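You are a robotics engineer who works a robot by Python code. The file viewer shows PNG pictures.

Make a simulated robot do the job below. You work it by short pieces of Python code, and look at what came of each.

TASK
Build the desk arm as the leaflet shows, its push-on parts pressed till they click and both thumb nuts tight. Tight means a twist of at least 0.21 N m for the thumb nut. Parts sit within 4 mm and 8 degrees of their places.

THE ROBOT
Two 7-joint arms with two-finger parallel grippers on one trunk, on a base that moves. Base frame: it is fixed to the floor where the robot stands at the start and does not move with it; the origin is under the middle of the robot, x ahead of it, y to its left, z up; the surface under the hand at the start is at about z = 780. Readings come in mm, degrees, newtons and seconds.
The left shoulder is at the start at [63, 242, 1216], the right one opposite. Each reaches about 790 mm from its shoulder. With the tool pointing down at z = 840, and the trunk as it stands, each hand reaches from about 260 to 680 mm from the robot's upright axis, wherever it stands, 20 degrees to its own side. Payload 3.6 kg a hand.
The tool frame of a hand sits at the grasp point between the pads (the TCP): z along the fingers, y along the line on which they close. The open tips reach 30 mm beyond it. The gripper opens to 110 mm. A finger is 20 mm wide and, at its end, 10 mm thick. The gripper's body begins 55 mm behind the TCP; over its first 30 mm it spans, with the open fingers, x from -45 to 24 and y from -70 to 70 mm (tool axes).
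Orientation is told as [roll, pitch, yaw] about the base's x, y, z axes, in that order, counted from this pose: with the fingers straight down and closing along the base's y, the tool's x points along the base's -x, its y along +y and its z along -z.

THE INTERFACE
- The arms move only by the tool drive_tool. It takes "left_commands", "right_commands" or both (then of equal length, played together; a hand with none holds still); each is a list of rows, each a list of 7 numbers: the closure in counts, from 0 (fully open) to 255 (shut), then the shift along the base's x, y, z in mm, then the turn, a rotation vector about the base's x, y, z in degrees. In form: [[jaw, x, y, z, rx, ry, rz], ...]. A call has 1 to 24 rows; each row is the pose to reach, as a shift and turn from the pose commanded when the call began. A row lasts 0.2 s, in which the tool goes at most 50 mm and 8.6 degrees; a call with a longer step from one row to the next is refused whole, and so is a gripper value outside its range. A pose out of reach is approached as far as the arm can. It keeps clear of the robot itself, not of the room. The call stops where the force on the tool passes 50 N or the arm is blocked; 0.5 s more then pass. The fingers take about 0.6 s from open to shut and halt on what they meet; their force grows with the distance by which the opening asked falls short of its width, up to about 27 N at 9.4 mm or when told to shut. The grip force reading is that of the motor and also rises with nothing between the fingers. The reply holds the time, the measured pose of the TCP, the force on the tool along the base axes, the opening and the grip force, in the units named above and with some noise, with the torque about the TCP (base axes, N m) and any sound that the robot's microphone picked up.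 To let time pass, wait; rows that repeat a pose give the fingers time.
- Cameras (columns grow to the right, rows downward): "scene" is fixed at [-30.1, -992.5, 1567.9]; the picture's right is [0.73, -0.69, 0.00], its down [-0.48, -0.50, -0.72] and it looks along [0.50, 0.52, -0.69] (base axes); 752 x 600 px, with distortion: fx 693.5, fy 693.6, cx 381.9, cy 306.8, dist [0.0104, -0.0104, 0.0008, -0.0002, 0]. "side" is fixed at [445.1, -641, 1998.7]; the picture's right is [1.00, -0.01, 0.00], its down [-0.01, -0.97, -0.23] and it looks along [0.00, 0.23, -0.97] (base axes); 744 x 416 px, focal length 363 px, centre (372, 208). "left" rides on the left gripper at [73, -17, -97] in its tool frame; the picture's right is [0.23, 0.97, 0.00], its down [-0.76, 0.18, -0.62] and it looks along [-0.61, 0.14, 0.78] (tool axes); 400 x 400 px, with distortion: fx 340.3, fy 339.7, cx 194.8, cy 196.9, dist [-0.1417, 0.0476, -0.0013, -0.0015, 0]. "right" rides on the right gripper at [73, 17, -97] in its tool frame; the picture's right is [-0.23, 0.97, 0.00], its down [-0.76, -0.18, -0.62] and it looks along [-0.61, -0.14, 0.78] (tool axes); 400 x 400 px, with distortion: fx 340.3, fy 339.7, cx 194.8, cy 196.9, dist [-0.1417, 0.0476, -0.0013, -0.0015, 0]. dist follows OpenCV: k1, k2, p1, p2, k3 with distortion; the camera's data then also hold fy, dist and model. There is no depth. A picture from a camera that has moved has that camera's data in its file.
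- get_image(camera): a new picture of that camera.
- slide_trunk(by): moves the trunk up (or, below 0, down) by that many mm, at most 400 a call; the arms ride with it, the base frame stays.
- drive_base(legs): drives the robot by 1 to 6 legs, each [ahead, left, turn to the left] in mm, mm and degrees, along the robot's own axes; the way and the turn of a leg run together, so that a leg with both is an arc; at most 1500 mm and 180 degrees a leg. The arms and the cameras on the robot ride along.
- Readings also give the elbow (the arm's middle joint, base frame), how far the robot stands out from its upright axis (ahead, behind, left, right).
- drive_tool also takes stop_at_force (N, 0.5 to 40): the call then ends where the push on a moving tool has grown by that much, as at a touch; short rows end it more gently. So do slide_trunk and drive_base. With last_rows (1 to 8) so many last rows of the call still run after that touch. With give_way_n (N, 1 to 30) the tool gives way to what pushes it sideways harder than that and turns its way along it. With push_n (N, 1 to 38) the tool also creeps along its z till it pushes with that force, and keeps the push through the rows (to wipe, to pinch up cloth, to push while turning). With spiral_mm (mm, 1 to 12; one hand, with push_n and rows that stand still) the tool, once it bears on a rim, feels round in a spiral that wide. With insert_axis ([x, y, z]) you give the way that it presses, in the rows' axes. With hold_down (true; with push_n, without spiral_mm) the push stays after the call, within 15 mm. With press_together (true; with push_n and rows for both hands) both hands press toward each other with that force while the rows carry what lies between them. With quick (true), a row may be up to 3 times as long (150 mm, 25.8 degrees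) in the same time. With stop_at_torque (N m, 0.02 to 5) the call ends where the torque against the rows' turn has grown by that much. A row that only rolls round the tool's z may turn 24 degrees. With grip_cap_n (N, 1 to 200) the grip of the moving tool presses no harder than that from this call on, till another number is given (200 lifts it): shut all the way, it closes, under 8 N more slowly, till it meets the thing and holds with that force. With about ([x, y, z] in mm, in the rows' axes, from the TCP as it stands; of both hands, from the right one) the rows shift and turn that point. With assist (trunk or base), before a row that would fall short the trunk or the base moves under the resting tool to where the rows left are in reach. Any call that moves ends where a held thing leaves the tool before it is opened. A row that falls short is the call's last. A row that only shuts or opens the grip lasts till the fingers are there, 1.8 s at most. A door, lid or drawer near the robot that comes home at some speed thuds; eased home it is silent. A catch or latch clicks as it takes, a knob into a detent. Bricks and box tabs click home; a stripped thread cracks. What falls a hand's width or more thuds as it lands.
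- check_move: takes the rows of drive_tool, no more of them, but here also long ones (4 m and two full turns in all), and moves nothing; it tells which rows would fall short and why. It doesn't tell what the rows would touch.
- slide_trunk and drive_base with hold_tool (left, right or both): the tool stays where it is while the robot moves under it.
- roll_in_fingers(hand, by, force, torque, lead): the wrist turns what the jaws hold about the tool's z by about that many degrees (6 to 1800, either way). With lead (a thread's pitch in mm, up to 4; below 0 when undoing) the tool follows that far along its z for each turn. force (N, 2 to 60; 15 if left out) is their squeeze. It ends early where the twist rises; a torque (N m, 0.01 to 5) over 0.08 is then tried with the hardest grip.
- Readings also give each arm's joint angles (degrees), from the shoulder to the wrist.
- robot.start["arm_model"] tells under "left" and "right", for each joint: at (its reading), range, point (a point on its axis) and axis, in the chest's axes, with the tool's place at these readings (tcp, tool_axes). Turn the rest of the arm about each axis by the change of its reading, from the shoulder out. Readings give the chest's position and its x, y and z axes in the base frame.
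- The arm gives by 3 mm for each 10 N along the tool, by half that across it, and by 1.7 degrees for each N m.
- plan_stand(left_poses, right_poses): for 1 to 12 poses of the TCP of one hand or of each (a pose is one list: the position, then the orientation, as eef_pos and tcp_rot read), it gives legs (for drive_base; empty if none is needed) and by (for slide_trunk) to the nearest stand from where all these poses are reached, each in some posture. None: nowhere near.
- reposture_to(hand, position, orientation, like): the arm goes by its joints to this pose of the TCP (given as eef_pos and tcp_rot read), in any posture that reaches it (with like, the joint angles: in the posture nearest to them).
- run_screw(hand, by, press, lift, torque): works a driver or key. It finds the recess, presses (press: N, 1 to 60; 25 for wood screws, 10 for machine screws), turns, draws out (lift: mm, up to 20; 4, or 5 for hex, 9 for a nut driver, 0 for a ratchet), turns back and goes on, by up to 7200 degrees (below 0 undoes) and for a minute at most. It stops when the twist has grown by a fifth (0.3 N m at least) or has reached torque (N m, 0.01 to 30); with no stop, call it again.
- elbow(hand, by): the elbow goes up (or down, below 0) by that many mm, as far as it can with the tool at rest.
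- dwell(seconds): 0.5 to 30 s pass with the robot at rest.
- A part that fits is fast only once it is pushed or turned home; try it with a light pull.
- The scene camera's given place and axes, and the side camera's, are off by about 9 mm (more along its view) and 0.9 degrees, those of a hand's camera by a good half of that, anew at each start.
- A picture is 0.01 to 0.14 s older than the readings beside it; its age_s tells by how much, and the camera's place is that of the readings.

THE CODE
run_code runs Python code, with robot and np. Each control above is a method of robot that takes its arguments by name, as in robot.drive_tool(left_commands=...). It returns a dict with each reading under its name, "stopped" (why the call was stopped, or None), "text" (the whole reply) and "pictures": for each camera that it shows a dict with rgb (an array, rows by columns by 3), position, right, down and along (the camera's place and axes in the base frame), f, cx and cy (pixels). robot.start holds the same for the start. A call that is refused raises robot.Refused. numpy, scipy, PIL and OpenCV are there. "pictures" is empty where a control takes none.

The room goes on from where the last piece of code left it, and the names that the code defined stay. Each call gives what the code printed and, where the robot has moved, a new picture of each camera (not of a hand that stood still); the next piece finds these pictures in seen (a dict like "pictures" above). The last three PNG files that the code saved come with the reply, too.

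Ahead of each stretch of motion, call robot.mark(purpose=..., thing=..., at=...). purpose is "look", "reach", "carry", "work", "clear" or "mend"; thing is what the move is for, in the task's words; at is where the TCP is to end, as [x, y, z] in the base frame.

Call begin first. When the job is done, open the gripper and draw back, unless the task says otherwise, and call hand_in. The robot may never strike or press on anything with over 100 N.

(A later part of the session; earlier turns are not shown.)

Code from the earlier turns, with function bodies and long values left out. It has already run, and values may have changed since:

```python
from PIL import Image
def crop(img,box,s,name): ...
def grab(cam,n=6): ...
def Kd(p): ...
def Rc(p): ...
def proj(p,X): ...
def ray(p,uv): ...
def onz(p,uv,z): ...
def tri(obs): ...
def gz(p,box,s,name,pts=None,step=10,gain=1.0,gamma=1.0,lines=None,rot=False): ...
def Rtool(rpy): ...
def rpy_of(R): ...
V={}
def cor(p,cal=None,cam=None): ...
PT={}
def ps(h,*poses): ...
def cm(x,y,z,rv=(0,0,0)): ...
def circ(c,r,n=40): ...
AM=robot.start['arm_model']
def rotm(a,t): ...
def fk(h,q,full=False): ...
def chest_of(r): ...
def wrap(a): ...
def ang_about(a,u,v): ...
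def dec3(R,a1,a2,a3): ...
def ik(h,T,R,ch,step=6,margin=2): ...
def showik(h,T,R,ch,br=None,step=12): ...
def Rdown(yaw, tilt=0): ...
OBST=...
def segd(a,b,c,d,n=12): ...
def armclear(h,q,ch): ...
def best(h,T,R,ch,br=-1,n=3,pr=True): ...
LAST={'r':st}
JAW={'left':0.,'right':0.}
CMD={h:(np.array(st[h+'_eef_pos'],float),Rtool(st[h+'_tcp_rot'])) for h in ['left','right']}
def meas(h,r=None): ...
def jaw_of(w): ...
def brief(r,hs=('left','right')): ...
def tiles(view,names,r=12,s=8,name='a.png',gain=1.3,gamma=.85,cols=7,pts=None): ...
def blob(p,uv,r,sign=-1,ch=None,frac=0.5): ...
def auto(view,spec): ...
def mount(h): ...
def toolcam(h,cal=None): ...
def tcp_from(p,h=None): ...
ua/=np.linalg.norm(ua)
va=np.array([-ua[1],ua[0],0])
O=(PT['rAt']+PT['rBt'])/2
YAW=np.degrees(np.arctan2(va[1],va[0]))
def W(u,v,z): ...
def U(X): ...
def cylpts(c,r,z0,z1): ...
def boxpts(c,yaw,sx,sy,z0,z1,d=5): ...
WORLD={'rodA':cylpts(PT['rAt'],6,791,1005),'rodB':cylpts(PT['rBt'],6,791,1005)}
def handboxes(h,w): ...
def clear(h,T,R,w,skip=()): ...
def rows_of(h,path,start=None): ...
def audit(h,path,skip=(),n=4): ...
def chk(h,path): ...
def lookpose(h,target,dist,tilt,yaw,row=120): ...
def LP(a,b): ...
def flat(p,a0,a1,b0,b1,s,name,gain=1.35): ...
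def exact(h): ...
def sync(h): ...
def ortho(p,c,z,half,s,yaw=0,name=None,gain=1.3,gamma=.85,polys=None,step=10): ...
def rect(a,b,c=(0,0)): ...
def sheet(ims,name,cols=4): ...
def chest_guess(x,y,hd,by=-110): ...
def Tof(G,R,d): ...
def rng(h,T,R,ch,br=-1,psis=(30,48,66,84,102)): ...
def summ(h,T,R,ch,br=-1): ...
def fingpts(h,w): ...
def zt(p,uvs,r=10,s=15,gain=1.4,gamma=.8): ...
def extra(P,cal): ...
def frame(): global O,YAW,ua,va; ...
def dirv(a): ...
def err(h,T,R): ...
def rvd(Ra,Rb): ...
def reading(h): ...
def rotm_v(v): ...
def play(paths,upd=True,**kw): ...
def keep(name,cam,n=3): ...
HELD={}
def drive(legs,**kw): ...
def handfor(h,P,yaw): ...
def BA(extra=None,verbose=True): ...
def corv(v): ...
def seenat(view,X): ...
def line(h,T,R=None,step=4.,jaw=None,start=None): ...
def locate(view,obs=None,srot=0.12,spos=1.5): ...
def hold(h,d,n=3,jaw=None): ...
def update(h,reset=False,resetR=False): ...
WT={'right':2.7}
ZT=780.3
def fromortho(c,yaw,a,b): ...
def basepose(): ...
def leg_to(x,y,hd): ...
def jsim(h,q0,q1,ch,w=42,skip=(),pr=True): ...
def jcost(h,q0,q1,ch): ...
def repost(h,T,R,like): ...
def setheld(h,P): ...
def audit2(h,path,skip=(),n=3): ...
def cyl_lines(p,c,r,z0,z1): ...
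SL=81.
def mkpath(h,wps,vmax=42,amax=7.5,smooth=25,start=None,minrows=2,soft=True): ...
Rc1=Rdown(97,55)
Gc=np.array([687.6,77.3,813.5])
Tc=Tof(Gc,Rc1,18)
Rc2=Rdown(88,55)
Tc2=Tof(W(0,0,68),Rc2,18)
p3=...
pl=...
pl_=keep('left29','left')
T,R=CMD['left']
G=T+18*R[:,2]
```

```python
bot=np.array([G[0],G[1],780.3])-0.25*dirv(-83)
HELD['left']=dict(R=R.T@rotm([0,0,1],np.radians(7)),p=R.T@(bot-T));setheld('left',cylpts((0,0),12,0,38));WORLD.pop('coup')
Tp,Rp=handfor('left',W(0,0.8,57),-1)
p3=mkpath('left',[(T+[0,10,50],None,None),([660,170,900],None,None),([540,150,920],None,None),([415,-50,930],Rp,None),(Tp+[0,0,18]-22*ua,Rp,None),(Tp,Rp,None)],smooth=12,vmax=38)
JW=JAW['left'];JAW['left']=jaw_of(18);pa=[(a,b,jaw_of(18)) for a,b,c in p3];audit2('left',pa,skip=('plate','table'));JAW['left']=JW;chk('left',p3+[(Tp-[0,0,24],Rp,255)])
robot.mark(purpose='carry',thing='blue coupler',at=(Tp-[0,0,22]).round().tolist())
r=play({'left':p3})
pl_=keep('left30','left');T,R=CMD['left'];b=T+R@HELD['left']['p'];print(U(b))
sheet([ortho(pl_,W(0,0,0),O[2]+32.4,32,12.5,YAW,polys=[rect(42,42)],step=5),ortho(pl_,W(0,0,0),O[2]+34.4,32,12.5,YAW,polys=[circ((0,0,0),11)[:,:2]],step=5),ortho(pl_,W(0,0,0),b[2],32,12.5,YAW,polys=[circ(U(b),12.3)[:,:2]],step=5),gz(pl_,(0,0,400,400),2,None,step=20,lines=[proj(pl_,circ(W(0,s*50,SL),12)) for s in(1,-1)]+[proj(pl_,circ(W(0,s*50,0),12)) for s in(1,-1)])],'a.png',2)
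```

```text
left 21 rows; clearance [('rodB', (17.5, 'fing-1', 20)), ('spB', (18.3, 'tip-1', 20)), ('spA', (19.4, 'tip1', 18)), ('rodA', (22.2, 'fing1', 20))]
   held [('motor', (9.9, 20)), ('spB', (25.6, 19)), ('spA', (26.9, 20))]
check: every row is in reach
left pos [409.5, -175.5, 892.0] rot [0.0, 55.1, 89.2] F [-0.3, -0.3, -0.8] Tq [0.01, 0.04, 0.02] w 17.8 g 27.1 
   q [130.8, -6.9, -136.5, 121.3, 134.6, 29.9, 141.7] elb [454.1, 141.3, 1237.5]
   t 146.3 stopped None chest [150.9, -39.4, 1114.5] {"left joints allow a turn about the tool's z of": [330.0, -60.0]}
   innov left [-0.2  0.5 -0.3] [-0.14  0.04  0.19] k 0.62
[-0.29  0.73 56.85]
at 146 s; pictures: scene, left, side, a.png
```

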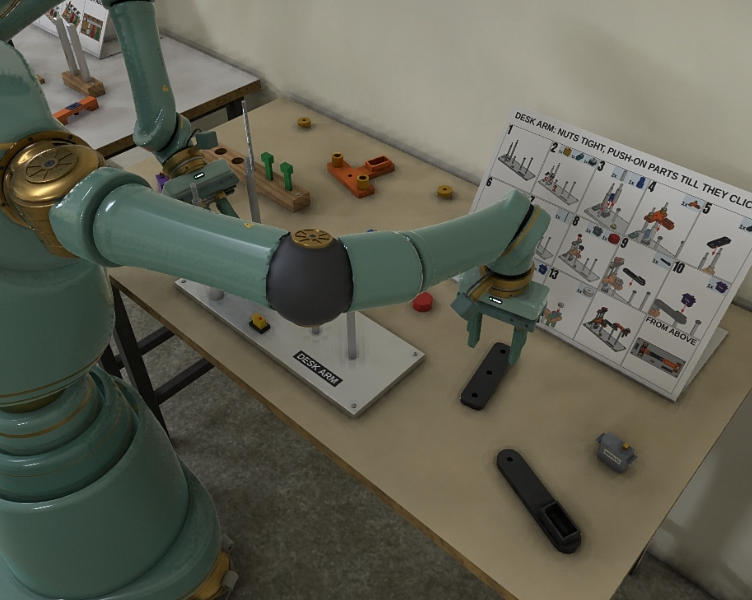

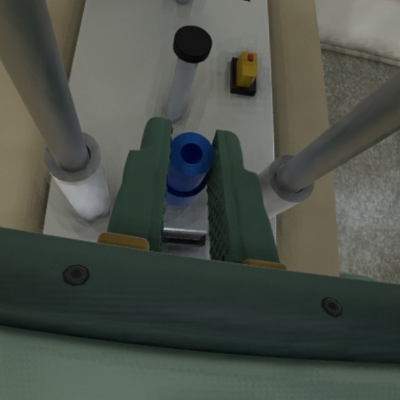

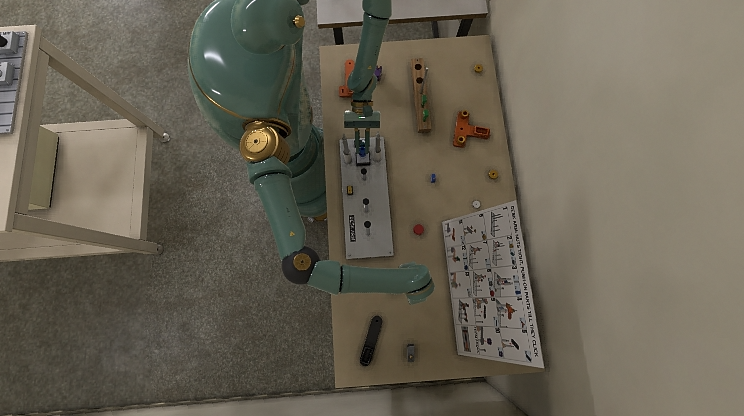

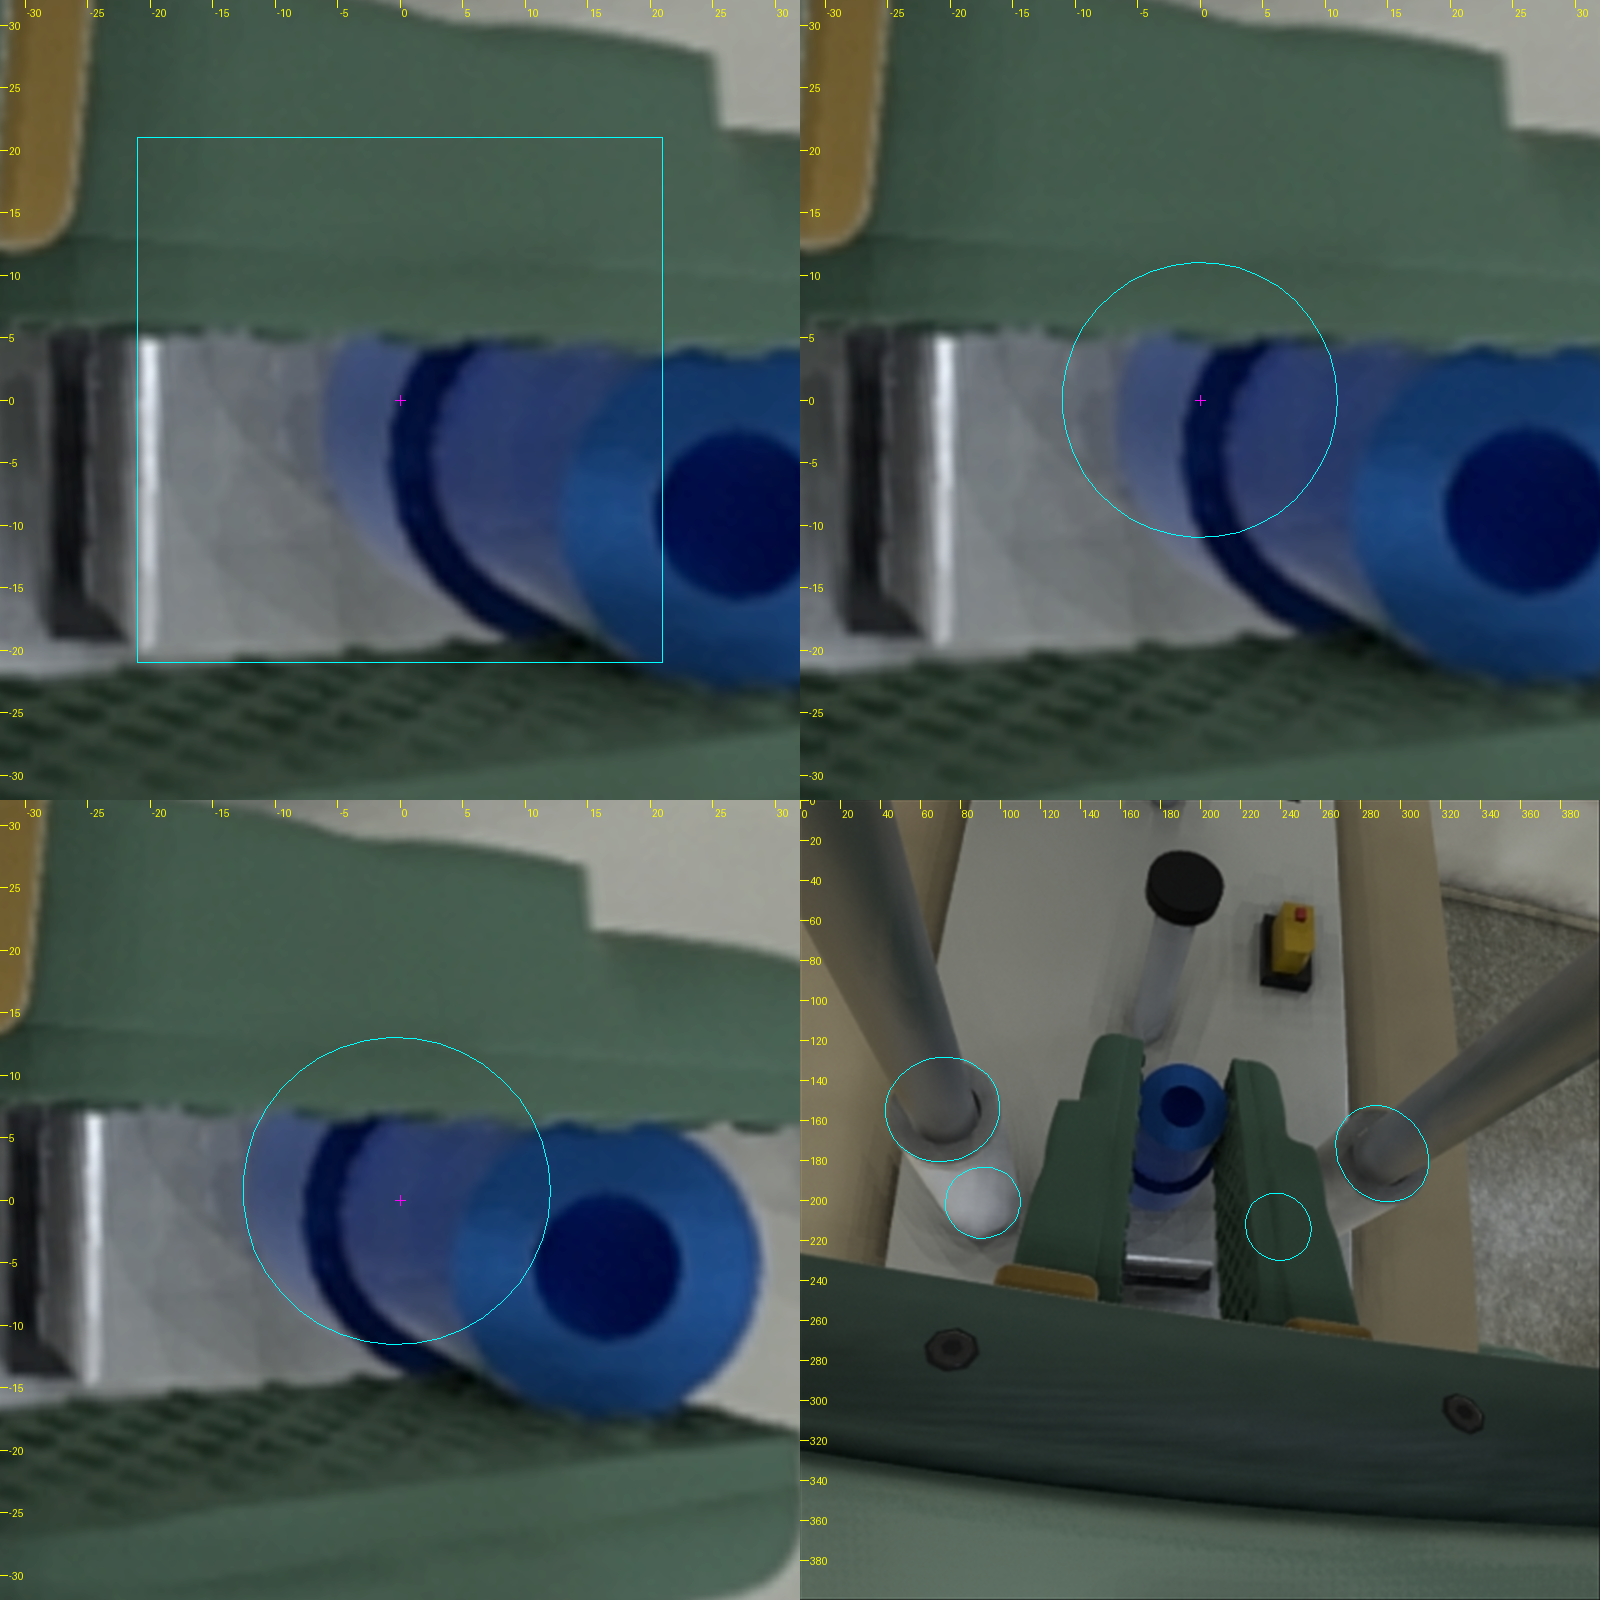

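```python
robot.mark(purpose='work',thing='blue coupler',at=(T-[0,0,22]).round().tolist())
d=1.0*ua+0.25*va
r=play({'left':hold('left',d-[0,0,2],1)+hold('left',d-[0,0,3.5],1)},upd=False)
r=play({'left':hold('left',[0,0,0],2)},push_n=22,spiral_mm=2.5,insert_axis=[0,0,-1])
T,R=reading('left');print(U(T+R@HELD['left']['p']))
pl_=keep('left31','left');T,R=CMD['left'];b=T+R@HELD['left']['p']
gz(pl_,(140,110,240,260),6,'a.png',gain=1.5,gamma=.7,lines=[proj(pl_,circ(b,12.3)),proj(pl_,circ(b+[0,0,38.2],9.5))])
```

```text
left pos [410.5, -178.9, 889.1] rot [0.1, 55.1, 89.2] F [-0.1, -0.3, -0.5] Tq [0.0, 0.03, 0.0] w 17.8 g 27.3 
   q [130.1, -7.3, -136.7, 120.7, 134.5, 30.1, 141.5] elb [451.1, 139.4, 1232.8]
   t 146.9 stopped None chest [151.0, -39.4, 1114.5] {"left joints allow a turn about the tool's z of": [330.0, -60.0]}
left pos [408.7, -174.9, 870.7] rot [0.1, 58.6, 88.5] F [-0.5, 0.5, 0.4] Tq [-0.03, 0.08, -0.03] w 17.7 g 27.3 
   q [123.4, -5.1, -138.0, 119.2, 129.1, 33.0, 138.0] elb [466.6, 154.8, 1200.6]
   t 153.2 stopped stopped in row 2 (left hand): it sank and bears again, or is held from two sides; the commanded pose is now the measured one chest [150.7, -39.3, 1114.3] {'left_mean force': [0.01, 1.61, 7.28], 'right_mean force': [0.01, 0.11, 0.18], "left joints allow a turn about the tool's z of": [320.0, -70.0], 'the left tool went since the first touch': [0.3, 0.8, -8.0], 'heard': 'snap', 'stopped in row 2 (left hand)': 'it sank and bears again, or is held from two sides; the commanded pose is now the measured one'}
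   innov left [ -0.1   2.5 -18.4] [-3.53  0.14 -0.64] k 1.00
[ 0.88  0.53 35.97]
at 153 s; pictures: scene, left, side, a.png
```

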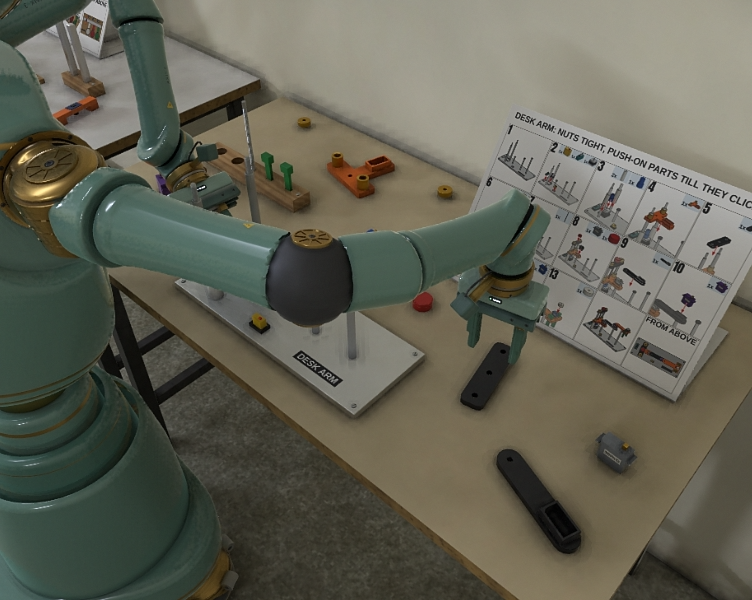

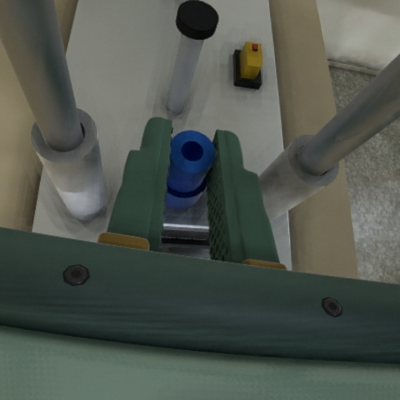

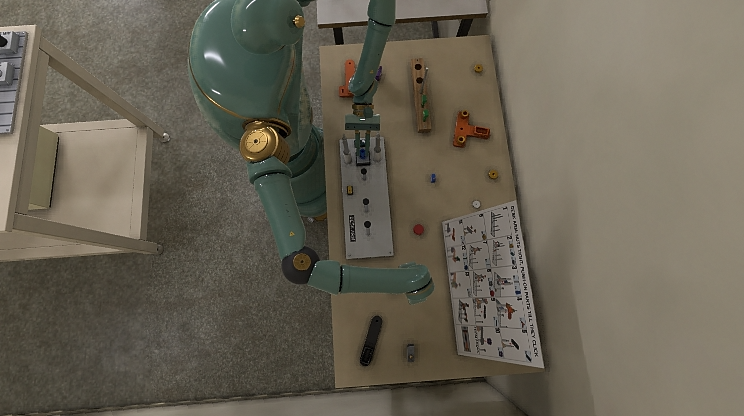

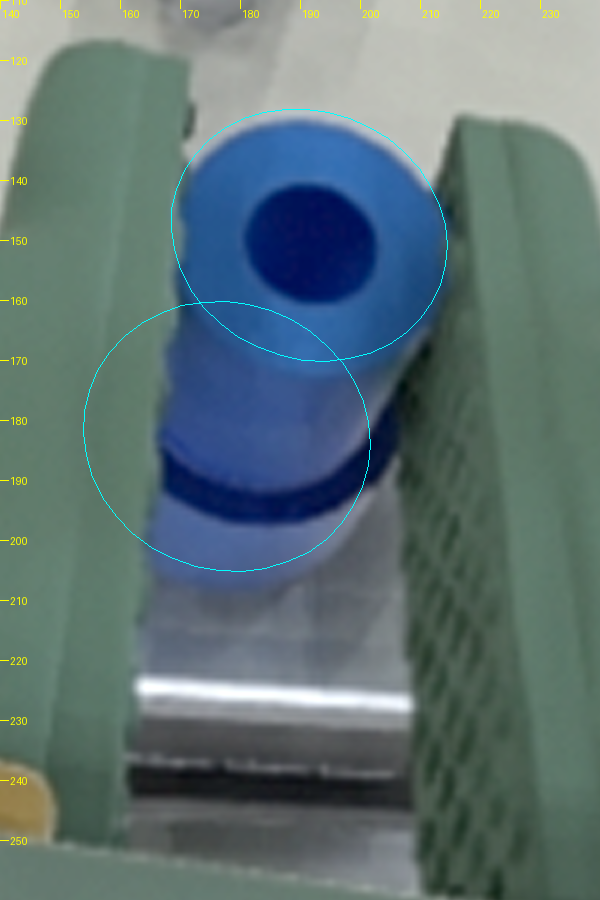

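```python
import inspect
WT['right']=0
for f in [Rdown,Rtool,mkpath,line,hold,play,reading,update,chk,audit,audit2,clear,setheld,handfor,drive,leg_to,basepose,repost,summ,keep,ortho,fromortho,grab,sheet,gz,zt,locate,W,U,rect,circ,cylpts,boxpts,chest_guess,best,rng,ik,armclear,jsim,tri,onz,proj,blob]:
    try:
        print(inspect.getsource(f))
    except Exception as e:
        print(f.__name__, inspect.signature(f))
print(WORLD.keys())
print(CMD, JAW)
```

```text
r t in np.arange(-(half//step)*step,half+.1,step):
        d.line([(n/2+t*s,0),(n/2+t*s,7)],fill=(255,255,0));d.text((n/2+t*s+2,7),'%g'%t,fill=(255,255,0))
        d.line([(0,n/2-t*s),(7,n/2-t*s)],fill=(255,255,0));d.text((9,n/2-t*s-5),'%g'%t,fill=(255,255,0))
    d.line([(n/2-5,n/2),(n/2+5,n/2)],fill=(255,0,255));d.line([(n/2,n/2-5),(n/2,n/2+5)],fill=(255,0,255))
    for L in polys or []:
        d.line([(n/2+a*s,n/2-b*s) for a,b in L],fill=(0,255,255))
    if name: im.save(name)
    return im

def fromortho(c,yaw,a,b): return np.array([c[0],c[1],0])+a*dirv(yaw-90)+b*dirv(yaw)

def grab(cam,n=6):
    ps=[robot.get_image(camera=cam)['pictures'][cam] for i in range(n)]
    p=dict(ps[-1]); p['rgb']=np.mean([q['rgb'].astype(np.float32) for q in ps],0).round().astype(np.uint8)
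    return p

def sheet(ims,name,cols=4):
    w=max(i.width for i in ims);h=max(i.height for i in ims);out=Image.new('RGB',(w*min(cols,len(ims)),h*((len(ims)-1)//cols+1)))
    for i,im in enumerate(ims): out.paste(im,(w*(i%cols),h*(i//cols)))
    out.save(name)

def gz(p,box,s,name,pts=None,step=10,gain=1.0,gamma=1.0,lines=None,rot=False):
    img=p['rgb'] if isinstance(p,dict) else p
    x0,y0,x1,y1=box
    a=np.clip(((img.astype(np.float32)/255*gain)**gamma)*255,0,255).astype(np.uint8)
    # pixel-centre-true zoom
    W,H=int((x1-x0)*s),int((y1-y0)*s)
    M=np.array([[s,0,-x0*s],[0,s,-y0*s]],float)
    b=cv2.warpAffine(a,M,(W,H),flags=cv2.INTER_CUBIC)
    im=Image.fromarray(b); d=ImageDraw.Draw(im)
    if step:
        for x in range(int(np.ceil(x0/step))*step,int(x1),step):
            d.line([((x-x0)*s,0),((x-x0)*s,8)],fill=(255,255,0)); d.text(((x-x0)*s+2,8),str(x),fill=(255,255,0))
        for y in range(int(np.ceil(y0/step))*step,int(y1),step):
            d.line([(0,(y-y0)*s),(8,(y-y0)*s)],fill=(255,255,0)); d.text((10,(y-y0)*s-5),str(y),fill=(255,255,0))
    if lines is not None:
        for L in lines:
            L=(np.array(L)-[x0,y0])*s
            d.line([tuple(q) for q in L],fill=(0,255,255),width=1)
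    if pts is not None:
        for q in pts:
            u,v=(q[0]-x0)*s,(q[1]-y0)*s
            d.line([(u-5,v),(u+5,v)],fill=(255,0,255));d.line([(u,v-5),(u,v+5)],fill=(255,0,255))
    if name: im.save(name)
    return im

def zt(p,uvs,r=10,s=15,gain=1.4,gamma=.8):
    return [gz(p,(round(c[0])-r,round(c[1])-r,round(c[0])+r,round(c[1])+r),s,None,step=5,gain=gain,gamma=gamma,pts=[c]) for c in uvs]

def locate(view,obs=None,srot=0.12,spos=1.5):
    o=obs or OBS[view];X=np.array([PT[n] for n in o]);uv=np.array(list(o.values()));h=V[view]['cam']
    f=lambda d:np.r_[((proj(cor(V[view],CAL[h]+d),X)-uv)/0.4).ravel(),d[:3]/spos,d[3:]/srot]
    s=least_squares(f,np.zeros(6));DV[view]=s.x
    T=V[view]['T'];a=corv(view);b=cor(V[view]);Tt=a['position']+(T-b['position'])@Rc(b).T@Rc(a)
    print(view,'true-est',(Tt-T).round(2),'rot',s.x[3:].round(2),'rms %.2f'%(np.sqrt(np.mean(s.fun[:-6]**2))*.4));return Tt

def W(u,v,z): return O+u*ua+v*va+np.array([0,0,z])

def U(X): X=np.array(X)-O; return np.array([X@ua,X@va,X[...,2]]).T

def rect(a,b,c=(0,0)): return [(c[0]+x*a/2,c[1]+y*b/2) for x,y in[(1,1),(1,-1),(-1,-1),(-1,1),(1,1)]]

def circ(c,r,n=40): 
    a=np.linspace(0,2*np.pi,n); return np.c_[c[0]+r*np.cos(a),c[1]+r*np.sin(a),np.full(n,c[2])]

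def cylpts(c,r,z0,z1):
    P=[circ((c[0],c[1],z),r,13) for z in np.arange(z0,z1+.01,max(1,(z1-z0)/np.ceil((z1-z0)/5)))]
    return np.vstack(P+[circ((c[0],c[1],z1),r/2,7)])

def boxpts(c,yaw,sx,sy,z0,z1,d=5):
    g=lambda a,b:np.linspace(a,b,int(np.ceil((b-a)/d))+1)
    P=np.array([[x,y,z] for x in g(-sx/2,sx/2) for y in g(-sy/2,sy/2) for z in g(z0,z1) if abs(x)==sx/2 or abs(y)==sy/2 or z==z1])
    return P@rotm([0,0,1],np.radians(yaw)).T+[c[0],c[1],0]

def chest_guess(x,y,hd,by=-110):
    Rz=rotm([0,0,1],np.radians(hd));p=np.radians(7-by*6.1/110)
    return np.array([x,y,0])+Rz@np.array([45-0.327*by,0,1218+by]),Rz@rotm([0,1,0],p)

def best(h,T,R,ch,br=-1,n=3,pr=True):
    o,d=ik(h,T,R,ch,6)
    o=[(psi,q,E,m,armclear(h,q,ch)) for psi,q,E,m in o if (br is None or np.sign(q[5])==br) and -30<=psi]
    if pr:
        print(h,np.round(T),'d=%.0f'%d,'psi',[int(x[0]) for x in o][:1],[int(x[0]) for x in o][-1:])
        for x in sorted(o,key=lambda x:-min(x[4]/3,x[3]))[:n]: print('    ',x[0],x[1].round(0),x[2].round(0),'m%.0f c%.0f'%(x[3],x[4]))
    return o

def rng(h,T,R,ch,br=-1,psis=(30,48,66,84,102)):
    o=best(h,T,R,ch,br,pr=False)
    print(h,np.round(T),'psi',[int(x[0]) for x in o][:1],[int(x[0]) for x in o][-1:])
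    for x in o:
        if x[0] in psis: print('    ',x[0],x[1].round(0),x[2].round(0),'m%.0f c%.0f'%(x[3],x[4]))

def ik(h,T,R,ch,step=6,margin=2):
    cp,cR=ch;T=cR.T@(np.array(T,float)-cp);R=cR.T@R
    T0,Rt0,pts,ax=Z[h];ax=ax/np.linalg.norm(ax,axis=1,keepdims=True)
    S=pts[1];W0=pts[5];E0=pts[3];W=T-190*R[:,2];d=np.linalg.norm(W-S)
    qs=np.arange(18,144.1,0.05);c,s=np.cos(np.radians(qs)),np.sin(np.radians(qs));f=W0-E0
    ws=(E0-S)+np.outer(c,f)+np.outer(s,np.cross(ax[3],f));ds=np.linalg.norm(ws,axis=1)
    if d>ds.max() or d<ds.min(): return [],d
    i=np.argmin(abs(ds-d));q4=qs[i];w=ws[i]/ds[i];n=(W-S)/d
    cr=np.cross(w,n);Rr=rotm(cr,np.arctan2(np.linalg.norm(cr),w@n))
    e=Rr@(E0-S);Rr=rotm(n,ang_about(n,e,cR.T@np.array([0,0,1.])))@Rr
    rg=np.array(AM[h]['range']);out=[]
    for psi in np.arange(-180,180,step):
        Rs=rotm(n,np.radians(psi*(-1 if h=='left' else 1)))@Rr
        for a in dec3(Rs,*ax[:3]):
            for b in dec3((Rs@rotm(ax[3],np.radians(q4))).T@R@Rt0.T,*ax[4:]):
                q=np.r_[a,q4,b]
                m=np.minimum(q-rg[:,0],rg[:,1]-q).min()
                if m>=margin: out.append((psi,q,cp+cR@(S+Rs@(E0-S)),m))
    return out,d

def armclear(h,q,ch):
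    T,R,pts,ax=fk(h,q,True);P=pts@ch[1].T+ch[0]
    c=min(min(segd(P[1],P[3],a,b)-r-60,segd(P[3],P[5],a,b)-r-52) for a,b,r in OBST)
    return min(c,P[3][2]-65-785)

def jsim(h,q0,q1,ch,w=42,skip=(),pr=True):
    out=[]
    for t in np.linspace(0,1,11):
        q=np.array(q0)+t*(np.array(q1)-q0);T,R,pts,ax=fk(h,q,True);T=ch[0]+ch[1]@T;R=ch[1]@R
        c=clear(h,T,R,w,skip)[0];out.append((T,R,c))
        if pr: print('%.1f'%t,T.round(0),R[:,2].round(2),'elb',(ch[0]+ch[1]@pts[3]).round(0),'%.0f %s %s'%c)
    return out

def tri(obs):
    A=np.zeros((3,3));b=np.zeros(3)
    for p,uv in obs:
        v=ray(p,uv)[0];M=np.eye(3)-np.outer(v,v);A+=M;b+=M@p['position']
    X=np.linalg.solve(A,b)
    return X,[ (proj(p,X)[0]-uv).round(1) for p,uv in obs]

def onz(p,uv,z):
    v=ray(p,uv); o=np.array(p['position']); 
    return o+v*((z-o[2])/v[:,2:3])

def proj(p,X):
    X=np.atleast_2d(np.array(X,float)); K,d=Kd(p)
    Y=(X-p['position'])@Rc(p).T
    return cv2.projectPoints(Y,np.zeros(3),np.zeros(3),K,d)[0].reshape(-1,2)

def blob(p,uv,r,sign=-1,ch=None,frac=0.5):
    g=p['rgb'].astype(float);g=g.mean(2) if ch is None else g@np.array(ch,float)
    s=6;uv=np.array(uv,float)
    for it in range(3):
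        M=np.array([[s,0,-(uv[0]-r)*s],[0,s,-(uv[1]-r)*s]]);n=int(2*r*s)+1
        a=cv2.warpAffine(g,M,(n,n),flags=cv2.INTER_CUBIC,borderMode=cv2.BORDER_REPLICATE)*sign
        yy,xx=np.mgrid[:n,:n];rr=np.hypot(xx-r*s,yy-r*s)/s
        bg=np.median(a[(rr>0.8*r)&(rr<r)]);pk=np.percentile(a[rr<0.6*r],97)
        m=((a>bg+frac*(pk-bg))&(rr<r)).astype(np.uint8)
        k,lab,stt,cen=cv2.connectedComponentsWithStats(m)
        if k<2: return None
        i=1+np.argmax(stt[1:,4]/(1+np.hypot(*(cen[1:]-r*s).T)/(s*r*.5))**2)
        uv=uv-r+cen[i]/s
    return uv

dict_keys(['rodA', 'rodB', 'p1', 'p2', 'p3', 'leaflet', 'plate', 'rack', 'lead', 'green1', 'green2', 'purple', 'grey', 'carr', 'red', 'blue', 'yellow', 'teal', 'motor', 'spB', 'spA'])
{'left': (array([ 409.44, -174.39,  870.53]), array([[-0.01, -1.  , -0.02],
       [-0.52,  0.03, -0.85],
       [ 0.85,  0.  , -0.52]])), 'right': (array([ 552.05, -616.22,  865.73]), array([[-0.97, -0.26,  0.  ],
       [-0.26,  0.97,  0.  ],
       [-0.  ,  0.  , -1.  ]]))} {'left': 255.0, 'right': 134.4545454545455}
at 153 s; pictures: none, as the robot has not moved
```

```python
pS=grab('side');pC=grab('scene');pL=grab('left');pR=grab('right')
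Image.fromarray(pS['rgb']).resize((1488,832),Image.BICUBIC).save('a.png')
Image.fromarray(pC['rgb']).resize((1128,900),Image.BICUBIC).save('b.png')
sheet([Image.fromarray(pL['rgb']).resize((700,700),Image.BICUBIC),Image.fromarray(pR['rgb']).resize((700,700),Image.BICUBIC)],'c.png')
print(list(V.keys()))
print({k:np.round(v,1).tolist() for k,v in PT.items()})
print(OBST)
```

```text
['scene0', 'side0', 'left0', 'right0', 'left1', 'right1', 'scene1', 'side1', 'left2', 'right2', 'right3', 'left4', 'right4', 'left5', 'right5', 'left6', 'right6', 'left7', 'left8', 'left9', 'left10', 'left11', 'left12', 'left13', 'left14', 'left15', 'left16', 'right17', 'right18', 'right19', 'left20', 'left21', 'left22', 'right22', 'scene22', 'left23', 'scene23', 'side23', 'left24', 'scene24', 'side24', 'left25', 'left26', 'left27', 'scene27', 'side27', 'left28', 'left29', 'left30', 'left31']
{'bluesp': [650.2, -268.6, 812.4], 'cFL': [479.8, -106.9, 791.7], 'cFR': [510.0, -525.0, 791.6], 'cNL': [325.7, -118.1, 791.6], 'cNR': [355.1, -535.9, 791.6], 'carH': [758.7, -78.6, 792.4], 'carL': [768.2, -29.8, 814.5], 'carR': [748.9, -127.7, 814.5], 'coup': [686.6, 75.5, 820.3], 'faF': [391.6, 76.4, 790.5], 'faH': [358.9, 186.7, 790.5], 'faN': [333.5, 73.9, 790.5], 'grsp': [555.4, -833.0, 826.2], 'horn': [792.9, -353.8, 790.6], 'lFL': [379.6, -388.8, 791.6], 'lFR': [385.5, -478.6, 791.6], 'lNL': [362.2, -390.0, 791.7], 'lNR': [368.7, -479.6, 791.6], 'lead': [617.1, 54.7, 953.7], 'mot': [634.9, -758.4, 831.3], 'nutL': [834.4, 161.0, 795.6], 'nutR': [857.6, -248.7, 795.6], 'p1': [413.8, -261.2, 870.8], 'p2': [421.6, -373.9, 921.5], 'p3': [427.0, -452.7, 970.1], 'pursp': [465.8, 148.9, 823.7], 'rAb': [358.3, -194.6, 791.7], 'rAt': [359.1, -194.7, 1005.2], 'rBt': [457.6, -186.9, 1005.0], 'red': [593.7, -439.6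, 796.1], 'rkL': [607.4, 185.4, 808.9], 'rkR': [626.0, -77.7, 808.9], 'sFL': [471.4, -117.5, 791.8], 'sFR': [498.8, -515.1, 792.0], 'sNL': [337.5, -126.6, 791.9], 'sNR': [365.1, -524.1, 792.0], 'sp1': [609.9, 157.9, 866.6], 'sp2': [613.7, 103.0, 866.6], 'tp1': [503.5, -628.9, 790.6], 'tp2': [551.8, -615.8, 790.6], 'tp3': [600.2, -602.9, 790.5], 'uaH': [453.7, -731.7, 790.9], 'ydot': [450.1, 232.1, 801.2], 'm1': [657.5, -777.8, 812.7], 'm2': [615.5, -781.1, 812.5], 'm3': [612.4, -739.1, 812.5], 'm4': [654.4, -736.1, 812.6], 'Y0': [375.6, -318.1, 797.8], 'Y1': [357.2, -319.3, 797.8], 'Y2': [354.9, -290.5, 797.7], 'Y3': [373.6, -289.1, 797.8], 'M0': [436.0, -212.6, 799.3], 'M1': [387.2, -215.8, 799.3], 'M2': [384.1, -166.7, 799.3], 'M3': [433.1, -163.3, 799.3], 'T0': [433.2, -142.2, 796.7], 'T2': [378.4, -121.6, 796.7], 'T3': [431.6, -117.2, 796.7], 'M1b': [386.3, -217.0, 791.7]}
[((356, -195, 790), (356, -195, 1005), 8), ((455, -187, 790), (455, -187, 1005), 8), ((411, -261, 790), (411, -261, 872), 10), ((419, -373, 790), (419, -373, 922), 10), ((425, -451, 790), (425, -451, 970), 10), ((612, 54, 800), (612, 54, 953), 4)]
at 153 s; pictures: a.png, b.png, c.png
```

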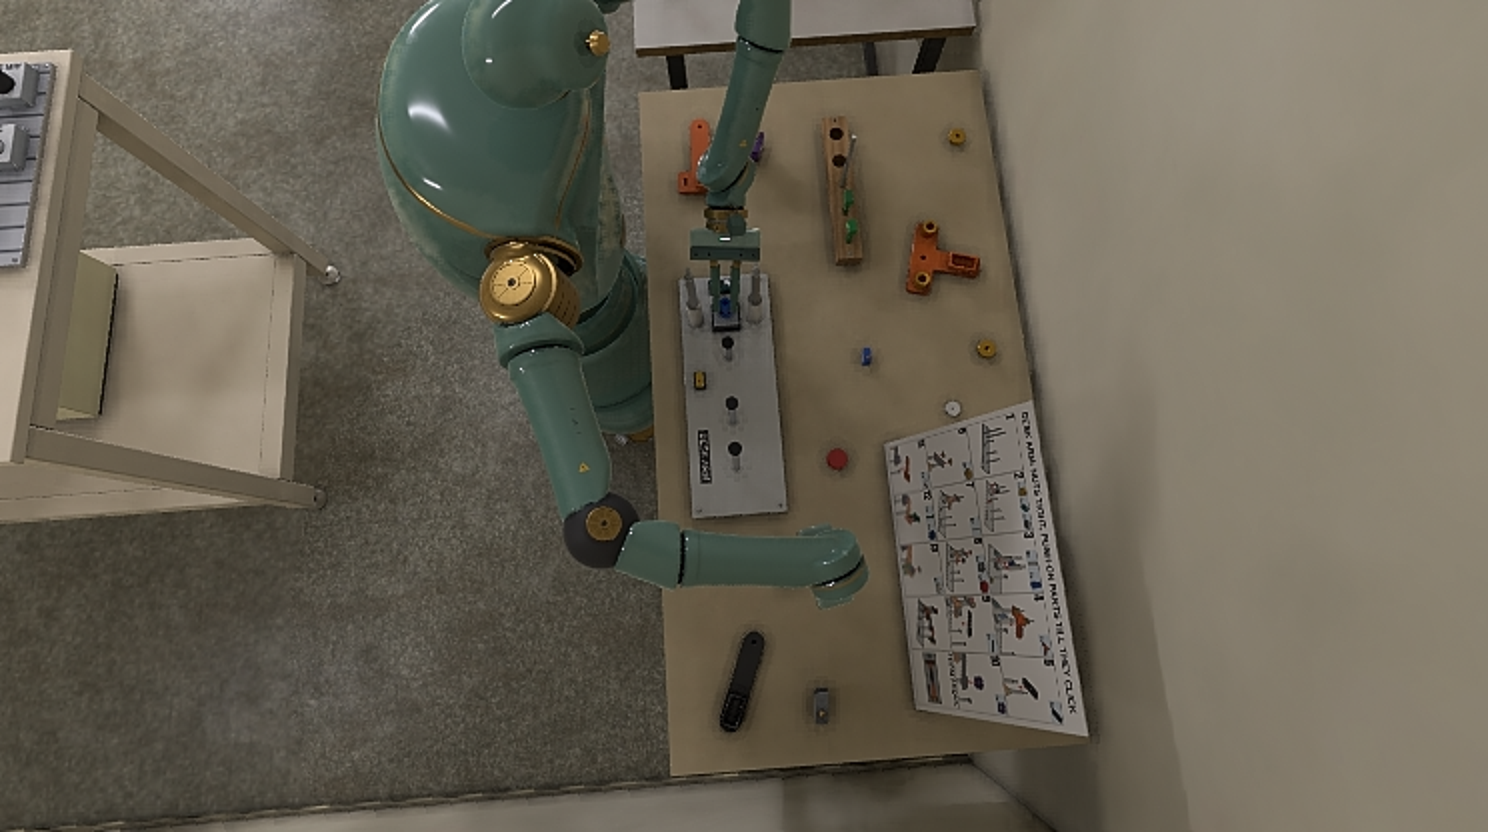

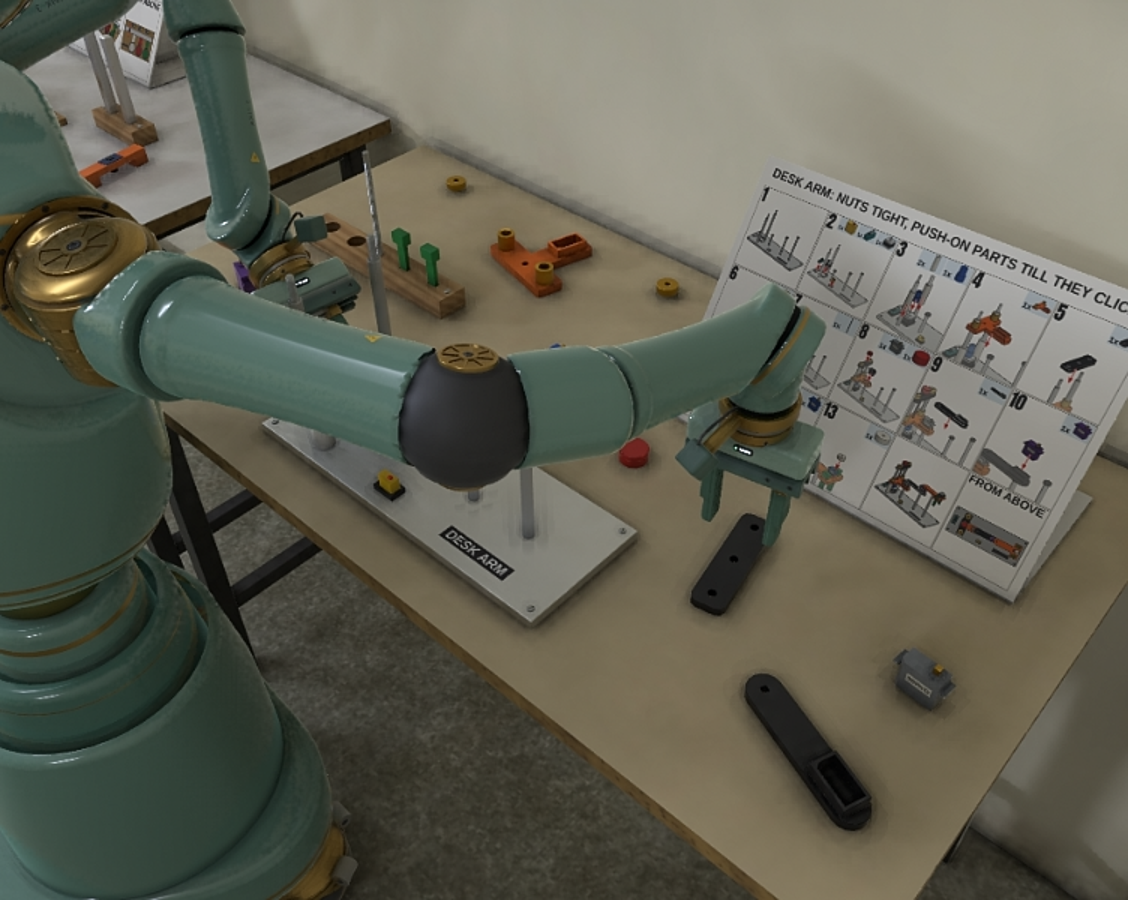

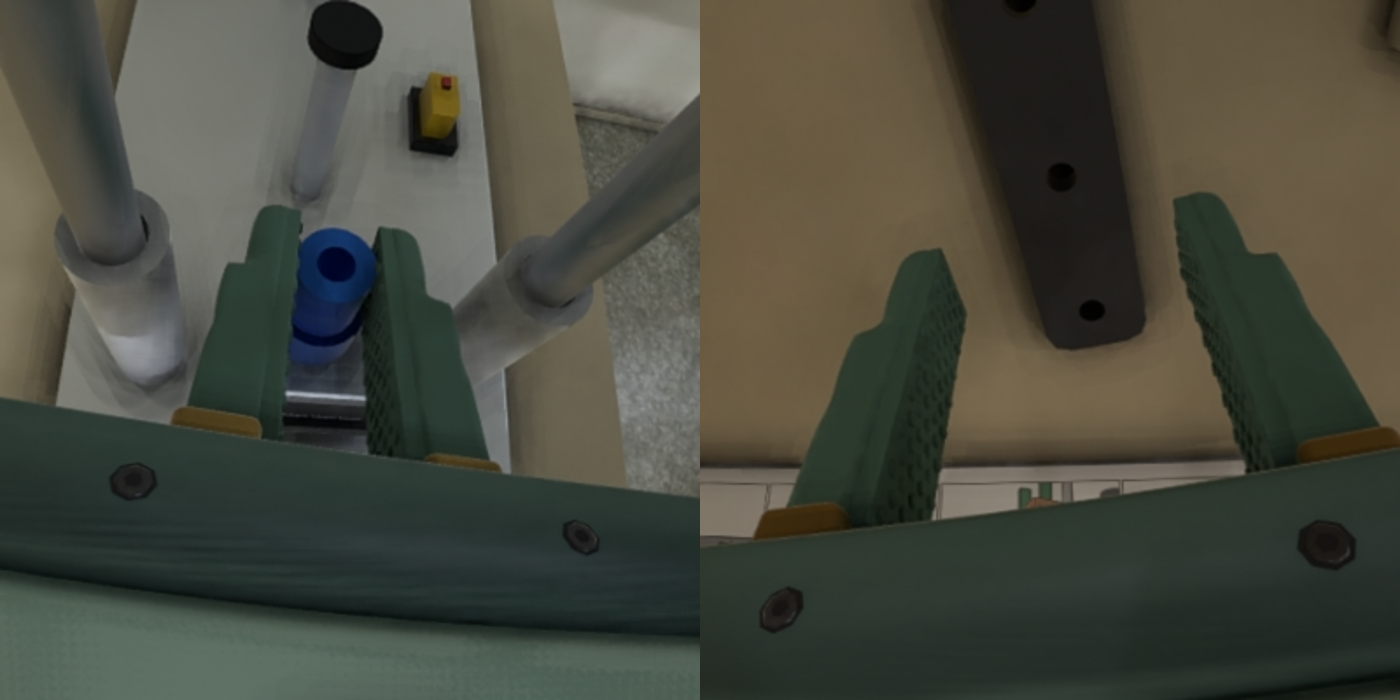

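```python
print(AM['left']['range'],AM['right']['range'])
print(basepose(),chest_of(LAST['r']))
ch=chest_guess(90,-130,-38,-105)
for nm,T,y in [('pick169',[825,-92,812],169),('pick-11',[825,-92,812],-11),('top94',W(69,0,255),94),('bot94',W(69,0,112),94),('top-86',W(69,0,255),-86),('bot-86',W(69,0,112),-86)]:
    for br in(-1,1):
        print(nm,br);rng('left',T,Rdown(y),ch,br,psis=(48,66,84))
print(LAST['r']['text'])
```

```text
[[-66.0, 170.0], [-23.0, 147.0], [-147.0, 147.0], [2.0, 144.0], [-164.0, 164.0], [-164.0, 164.0], [-172.0, 172.0]] [[-66.0, 170.0], [-23.0, 147.0], [-147.0, 147.0], [2.0, 144.0], [-164.0, 164.0], [-164.0, 164.0], [-172.0, 172.0]]
(array([ 71.79, -38.51]), np.float64(-0.572995993462999)) (array([ 150.7,  -39.3, 1114.3]), array([[ 0.98,  0.01,  0.22],
       [-0.01,  1.  , -0.  ],
       [-0.22,  0.  ,  0.98]]))
pick169 -1
left [825 -92 812] psi [24] [174]
     48 [ -60.  129.   34.   69.  138.  -67. -131.] [ 622.   55. 1148.] m6 c117
     66 [ 108.   57. -121.   69.  125.  -79. -123.] [ 619.   80. 1111.] m26 c88
     84 [  90.   60.  -90.   69.  115.  -92. -117.] [ 613.   93. 1068.] m49 c54
pick169 1
left [825 -92 812] psi [18] [174]
     48 [-60. 129.  34.  69. -79.  67.  13.] [ 622.   55. 1148.] m6 c117
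     66 [ 108.   57. -121.   69.  -99.   79.   13.] [ 619.   80. 1111.] m26 c88
     84 [  90.   60.  -90.   69. -119.   92.    9.] [ 613.   93. 1068.] m45 c54
pick-11 -1
left [825 -92 812] psi [24] [174]
     48 [-60. 129.  34.  69. 138. -67.  49.] [ 622.   55. 1148.] m6 c117
     66 [ 108.   57. -121.   69.  125.  -79.   57.] [ 619.   80. 1111.] m26 c88
     84 [ 90.  60. -90.  69. 115. -92.  63.] [ 613.   93. 1068.] m49 c54
pick-11 1
left [825 -92 812] psi [42] [174]
     48 [ -60.  129.   34.   69.  -79.   67. -167.] [ 622.   55. 1148.] m5 c117
     66 [ 108.   57. -121.   69.  -99.   79. -167.] [ 619.   80. 1111.] m5 c88
top94 -1
left [ 413. -260. 1047.] psi [42] [96]
     48 [ 158.   27. -117.  130.  154.  -77. -125.] [ 527.  -14. 1340.] m10 c157
     66 [ 141.   32. -100.  130.  150.  -94. -108.] [ 579.  -26. 1278.] m14 c157
     84 [ 123.   32.  -81.  130.  153. -114.  -90.] [ 610.  -49. 1207.] m11 c154
top94 1
left [ 413. -260. 1047.] psi [42] [108]
     48 [ 158.   27. -117.  130.  -70.   77.   12.] [ 527.  -14. 1340.] m12 c157
     66 [ 141.   32. -100.  130.  -86.   94.   16.] [ 579.  -26. 1278.] m14 c157
     84 [ 123.   32.  -81.  130. -103.  114.   15.] [ 610.  -49. 1207.] m14 c154
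bot94 -1
left [ 413. -260.  904.] psi [24] [120]
     48 [ 140.   19. -129.  136.  116.  -57. -111.] [ 563.  -94. 1278.] m8 c62
     66 [ 125.   27. -115.  136.  116.  -78. -102.] [ 604.  -74. 1208.] m8 c56
     84 [ 107.   32.  -98.  136.  120. -100.  -92.] [ 623.  -63. 1128.] m8 c41
bot94 1
left [ 413. -260.  904.] psi [24] [114]
     48 [ 140.   19. -129.  136.  -94.   57.   38.] [ 563.  -94. 1278.] m8 c62
     66 [ 125.   27. -115.  136. -108.   78.   34.] [ 604.  -74. 1208.] m8 c56
     84 [ 107.   32.  -98.  136. -122.  100.   26.] [ 623.  -63. 1128.] m8 c41
top-86 -1
left [ 413. -260. 1047.] psi [42] [96]
     48 [ 158.   27. -117.  130.  154.  -77.   55.] [ 527.  -14. 1340.] m10 c157
     66 [ 141.   32. -100.  130.  150.  -94.   72.] [ 579.  -26. 1278.] m14 c157
     84 [ 123.   32.  -81.  130.  153. -114.   90.] [ 610.  -49. 1207.] m11 c154
top-86 1
left [ 413. -260. 1047.] psi [48] [90]
     48 [ 158.   27. -117.  130.  -70.   77. -168.] [ 527.  -14. 1340.] m4 c157
     66 [ 141.   32. -100.  130.  -86.   94. -164.] [ 579.  -26. 1278.] m8 c157
     84 [ 123.   32.  -81.  130. -103.  114. -165.] [ 610.  -49. 1207.] m7 c154
bot-86 -1
left [ 413. -260.  904.] psi [24] [120]
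     48 [ 140.   19. -129.  136.  116.  -57.   69.] [ 563.  -94. 1278.] m8 c62
     66 [ 125.   27. -115.  136.  116.  -78.   78.] [ 604.  -74. 1208.] m8 c56
     84 [ 107.   32.  -98.  136.  120. -100.   88.] [ 623.  -63. 1128.] m8 c41
bot-86 1
left [ 413. -260.  904.] psi [24] [102]
     48 [ 140.   19. -129.  136.  -94.   57. -142.] [ 563.  -94. 1278.] m8 c62
     66 [ 125.   27. -115.  136. -108.   78. -146.] [ 604.  -74. 1208.] m8 c56
     84 [ 107.   32.  -98.  136. -122.  100. -154.] [ 623.  -63. 1128.] m8 c41
time_s: 153.2
left_eef_pos: [408.7, -174.9, 870.7]
left_tcp_rot: [0.1, 58.6, 88.5]
left_contact_force: [-0.5, 0.5, 0.4]
left_mean force: [0.01, 1.61, 7.28]
left_ft_torque: [-0.03, 0.08, -0.03]
left_width: 17.7
left_grasp_force: 27.3
left_joint angles: [123.4, -5.1, -138.0, 119.2, 129.1, 33.0, 138.0]
left_elbow: [466.6, 154.8, 1200.6]
right_eef_pos: [551.7, -616.5, 866.1]
right_tcp_rot: [0.0, -0.1, 15.2]
right_contact_force: [0.3, -0.2, -0.4]
right_mean force: [0.01, 0.11, 0.18]
right_ft_torque: [0.01, -0.01, -0.02]
right_width: 51.8
right_grasp_force: 0.0
right_joint angles: [112.1, 75.1, -113.0, 74.6, 123.6, -92.1, 10.0]
right_elbow: [270.7, -576.3, 1116.6]
left joints allow a turn about the tool's z of: [320.0, -70.0]
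the left tool went since the first touch: [0.3, 0.8, -8.0]
trunk travel left (down, up): [-229.0, 534.0]
robot x, y, heading: [69.5, -37.5, -0.4]
stands out: [541.0, 318.0, 302.0, 634.0]
chest position: [150.7, -39.3, 1114.3]
chest axes: [[0.9756, -0.0097, -0.2193], [0.01, 0.9999, 0.0001], [0.2193, -0.0023, 0.9757]]
heard: snap
stopped in row 2 (left hand): it sank and bears again, or is held from two sides; the commanded pose is now the measured one
at 153 s; pictures: none, as the robot has not moved
```

```python
sd=keep('side32','side',6);sc=keep('scene32','scene',6)
print('corner floor',onz(sd,[[485,380]],0).round(0),'floor/wall top',onz(sd,[[490,35]],0).round(0))
print('table far edge',onz(sd,[[488.5,35],[515,200],[545,371]],ZT).round(0))
a=gz(sd,(430,0,560,130),6,None,step=10,gain=1.5);b=gz(sd,(440,330,570,416),6,None,step=10,gain=1.5)
sheet([a,b],'a.png',2)
ims=[]
for k in V:
    p=cor(V[k]);uv=proj(p,[[780,-82,800]])[0];d=(np.array([780,-82,800])-p['position'])@p['along']
    if d>0 and 0<uv[0]<p['rgb'].shape[1] and 0<uv[1]<p['rgb'].shape[0]: print(k,uv.round(),round(d))
sheet([ortho(sd,[780,-82],792.4,100,3.5,79),ortho(sc,[780,-82],792.4,100,3.5,79)],'b.png',2)
gz(sc,(310,135,410,205),10,'c.png',gain=1.4)
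```

```text
corner floor [[ 1008. -1088.     0.]] floor/wall top [[1182.  916.    0.]]
table far edge [[ 887.  309.  780.]
 [ 931. -339.  780.]
 [ 975. -884.  780.]]
scene0 [358. 169.] 1414
side0 [468. 128.] 1281
left0 [128. 168.] 644
left1 [118. 204.] 560
scene1 [358. 169.] 1414
side1 [468. 128.] 1281
left2 [221. 188.] 538
left7 [259. 231.] 570
left8 [254. 397.] 486
left13 [ 85. 210.] 464
left14 [147. 375.] 426
scene22 [358. 169.] 1414
scene23 [358. 169.] 1414
side23 [468. 128.] 1281
scene24 [358. 169.] 1414
side24 [468. 128.] 1281
scene27 [358. 169.] 1414
side27 [468. 128.] 1281
side32 [468. 128.] 1281
scene32 [358. 169.] 1414
at 153 s; pictures: a.png, b.png, c.png
```

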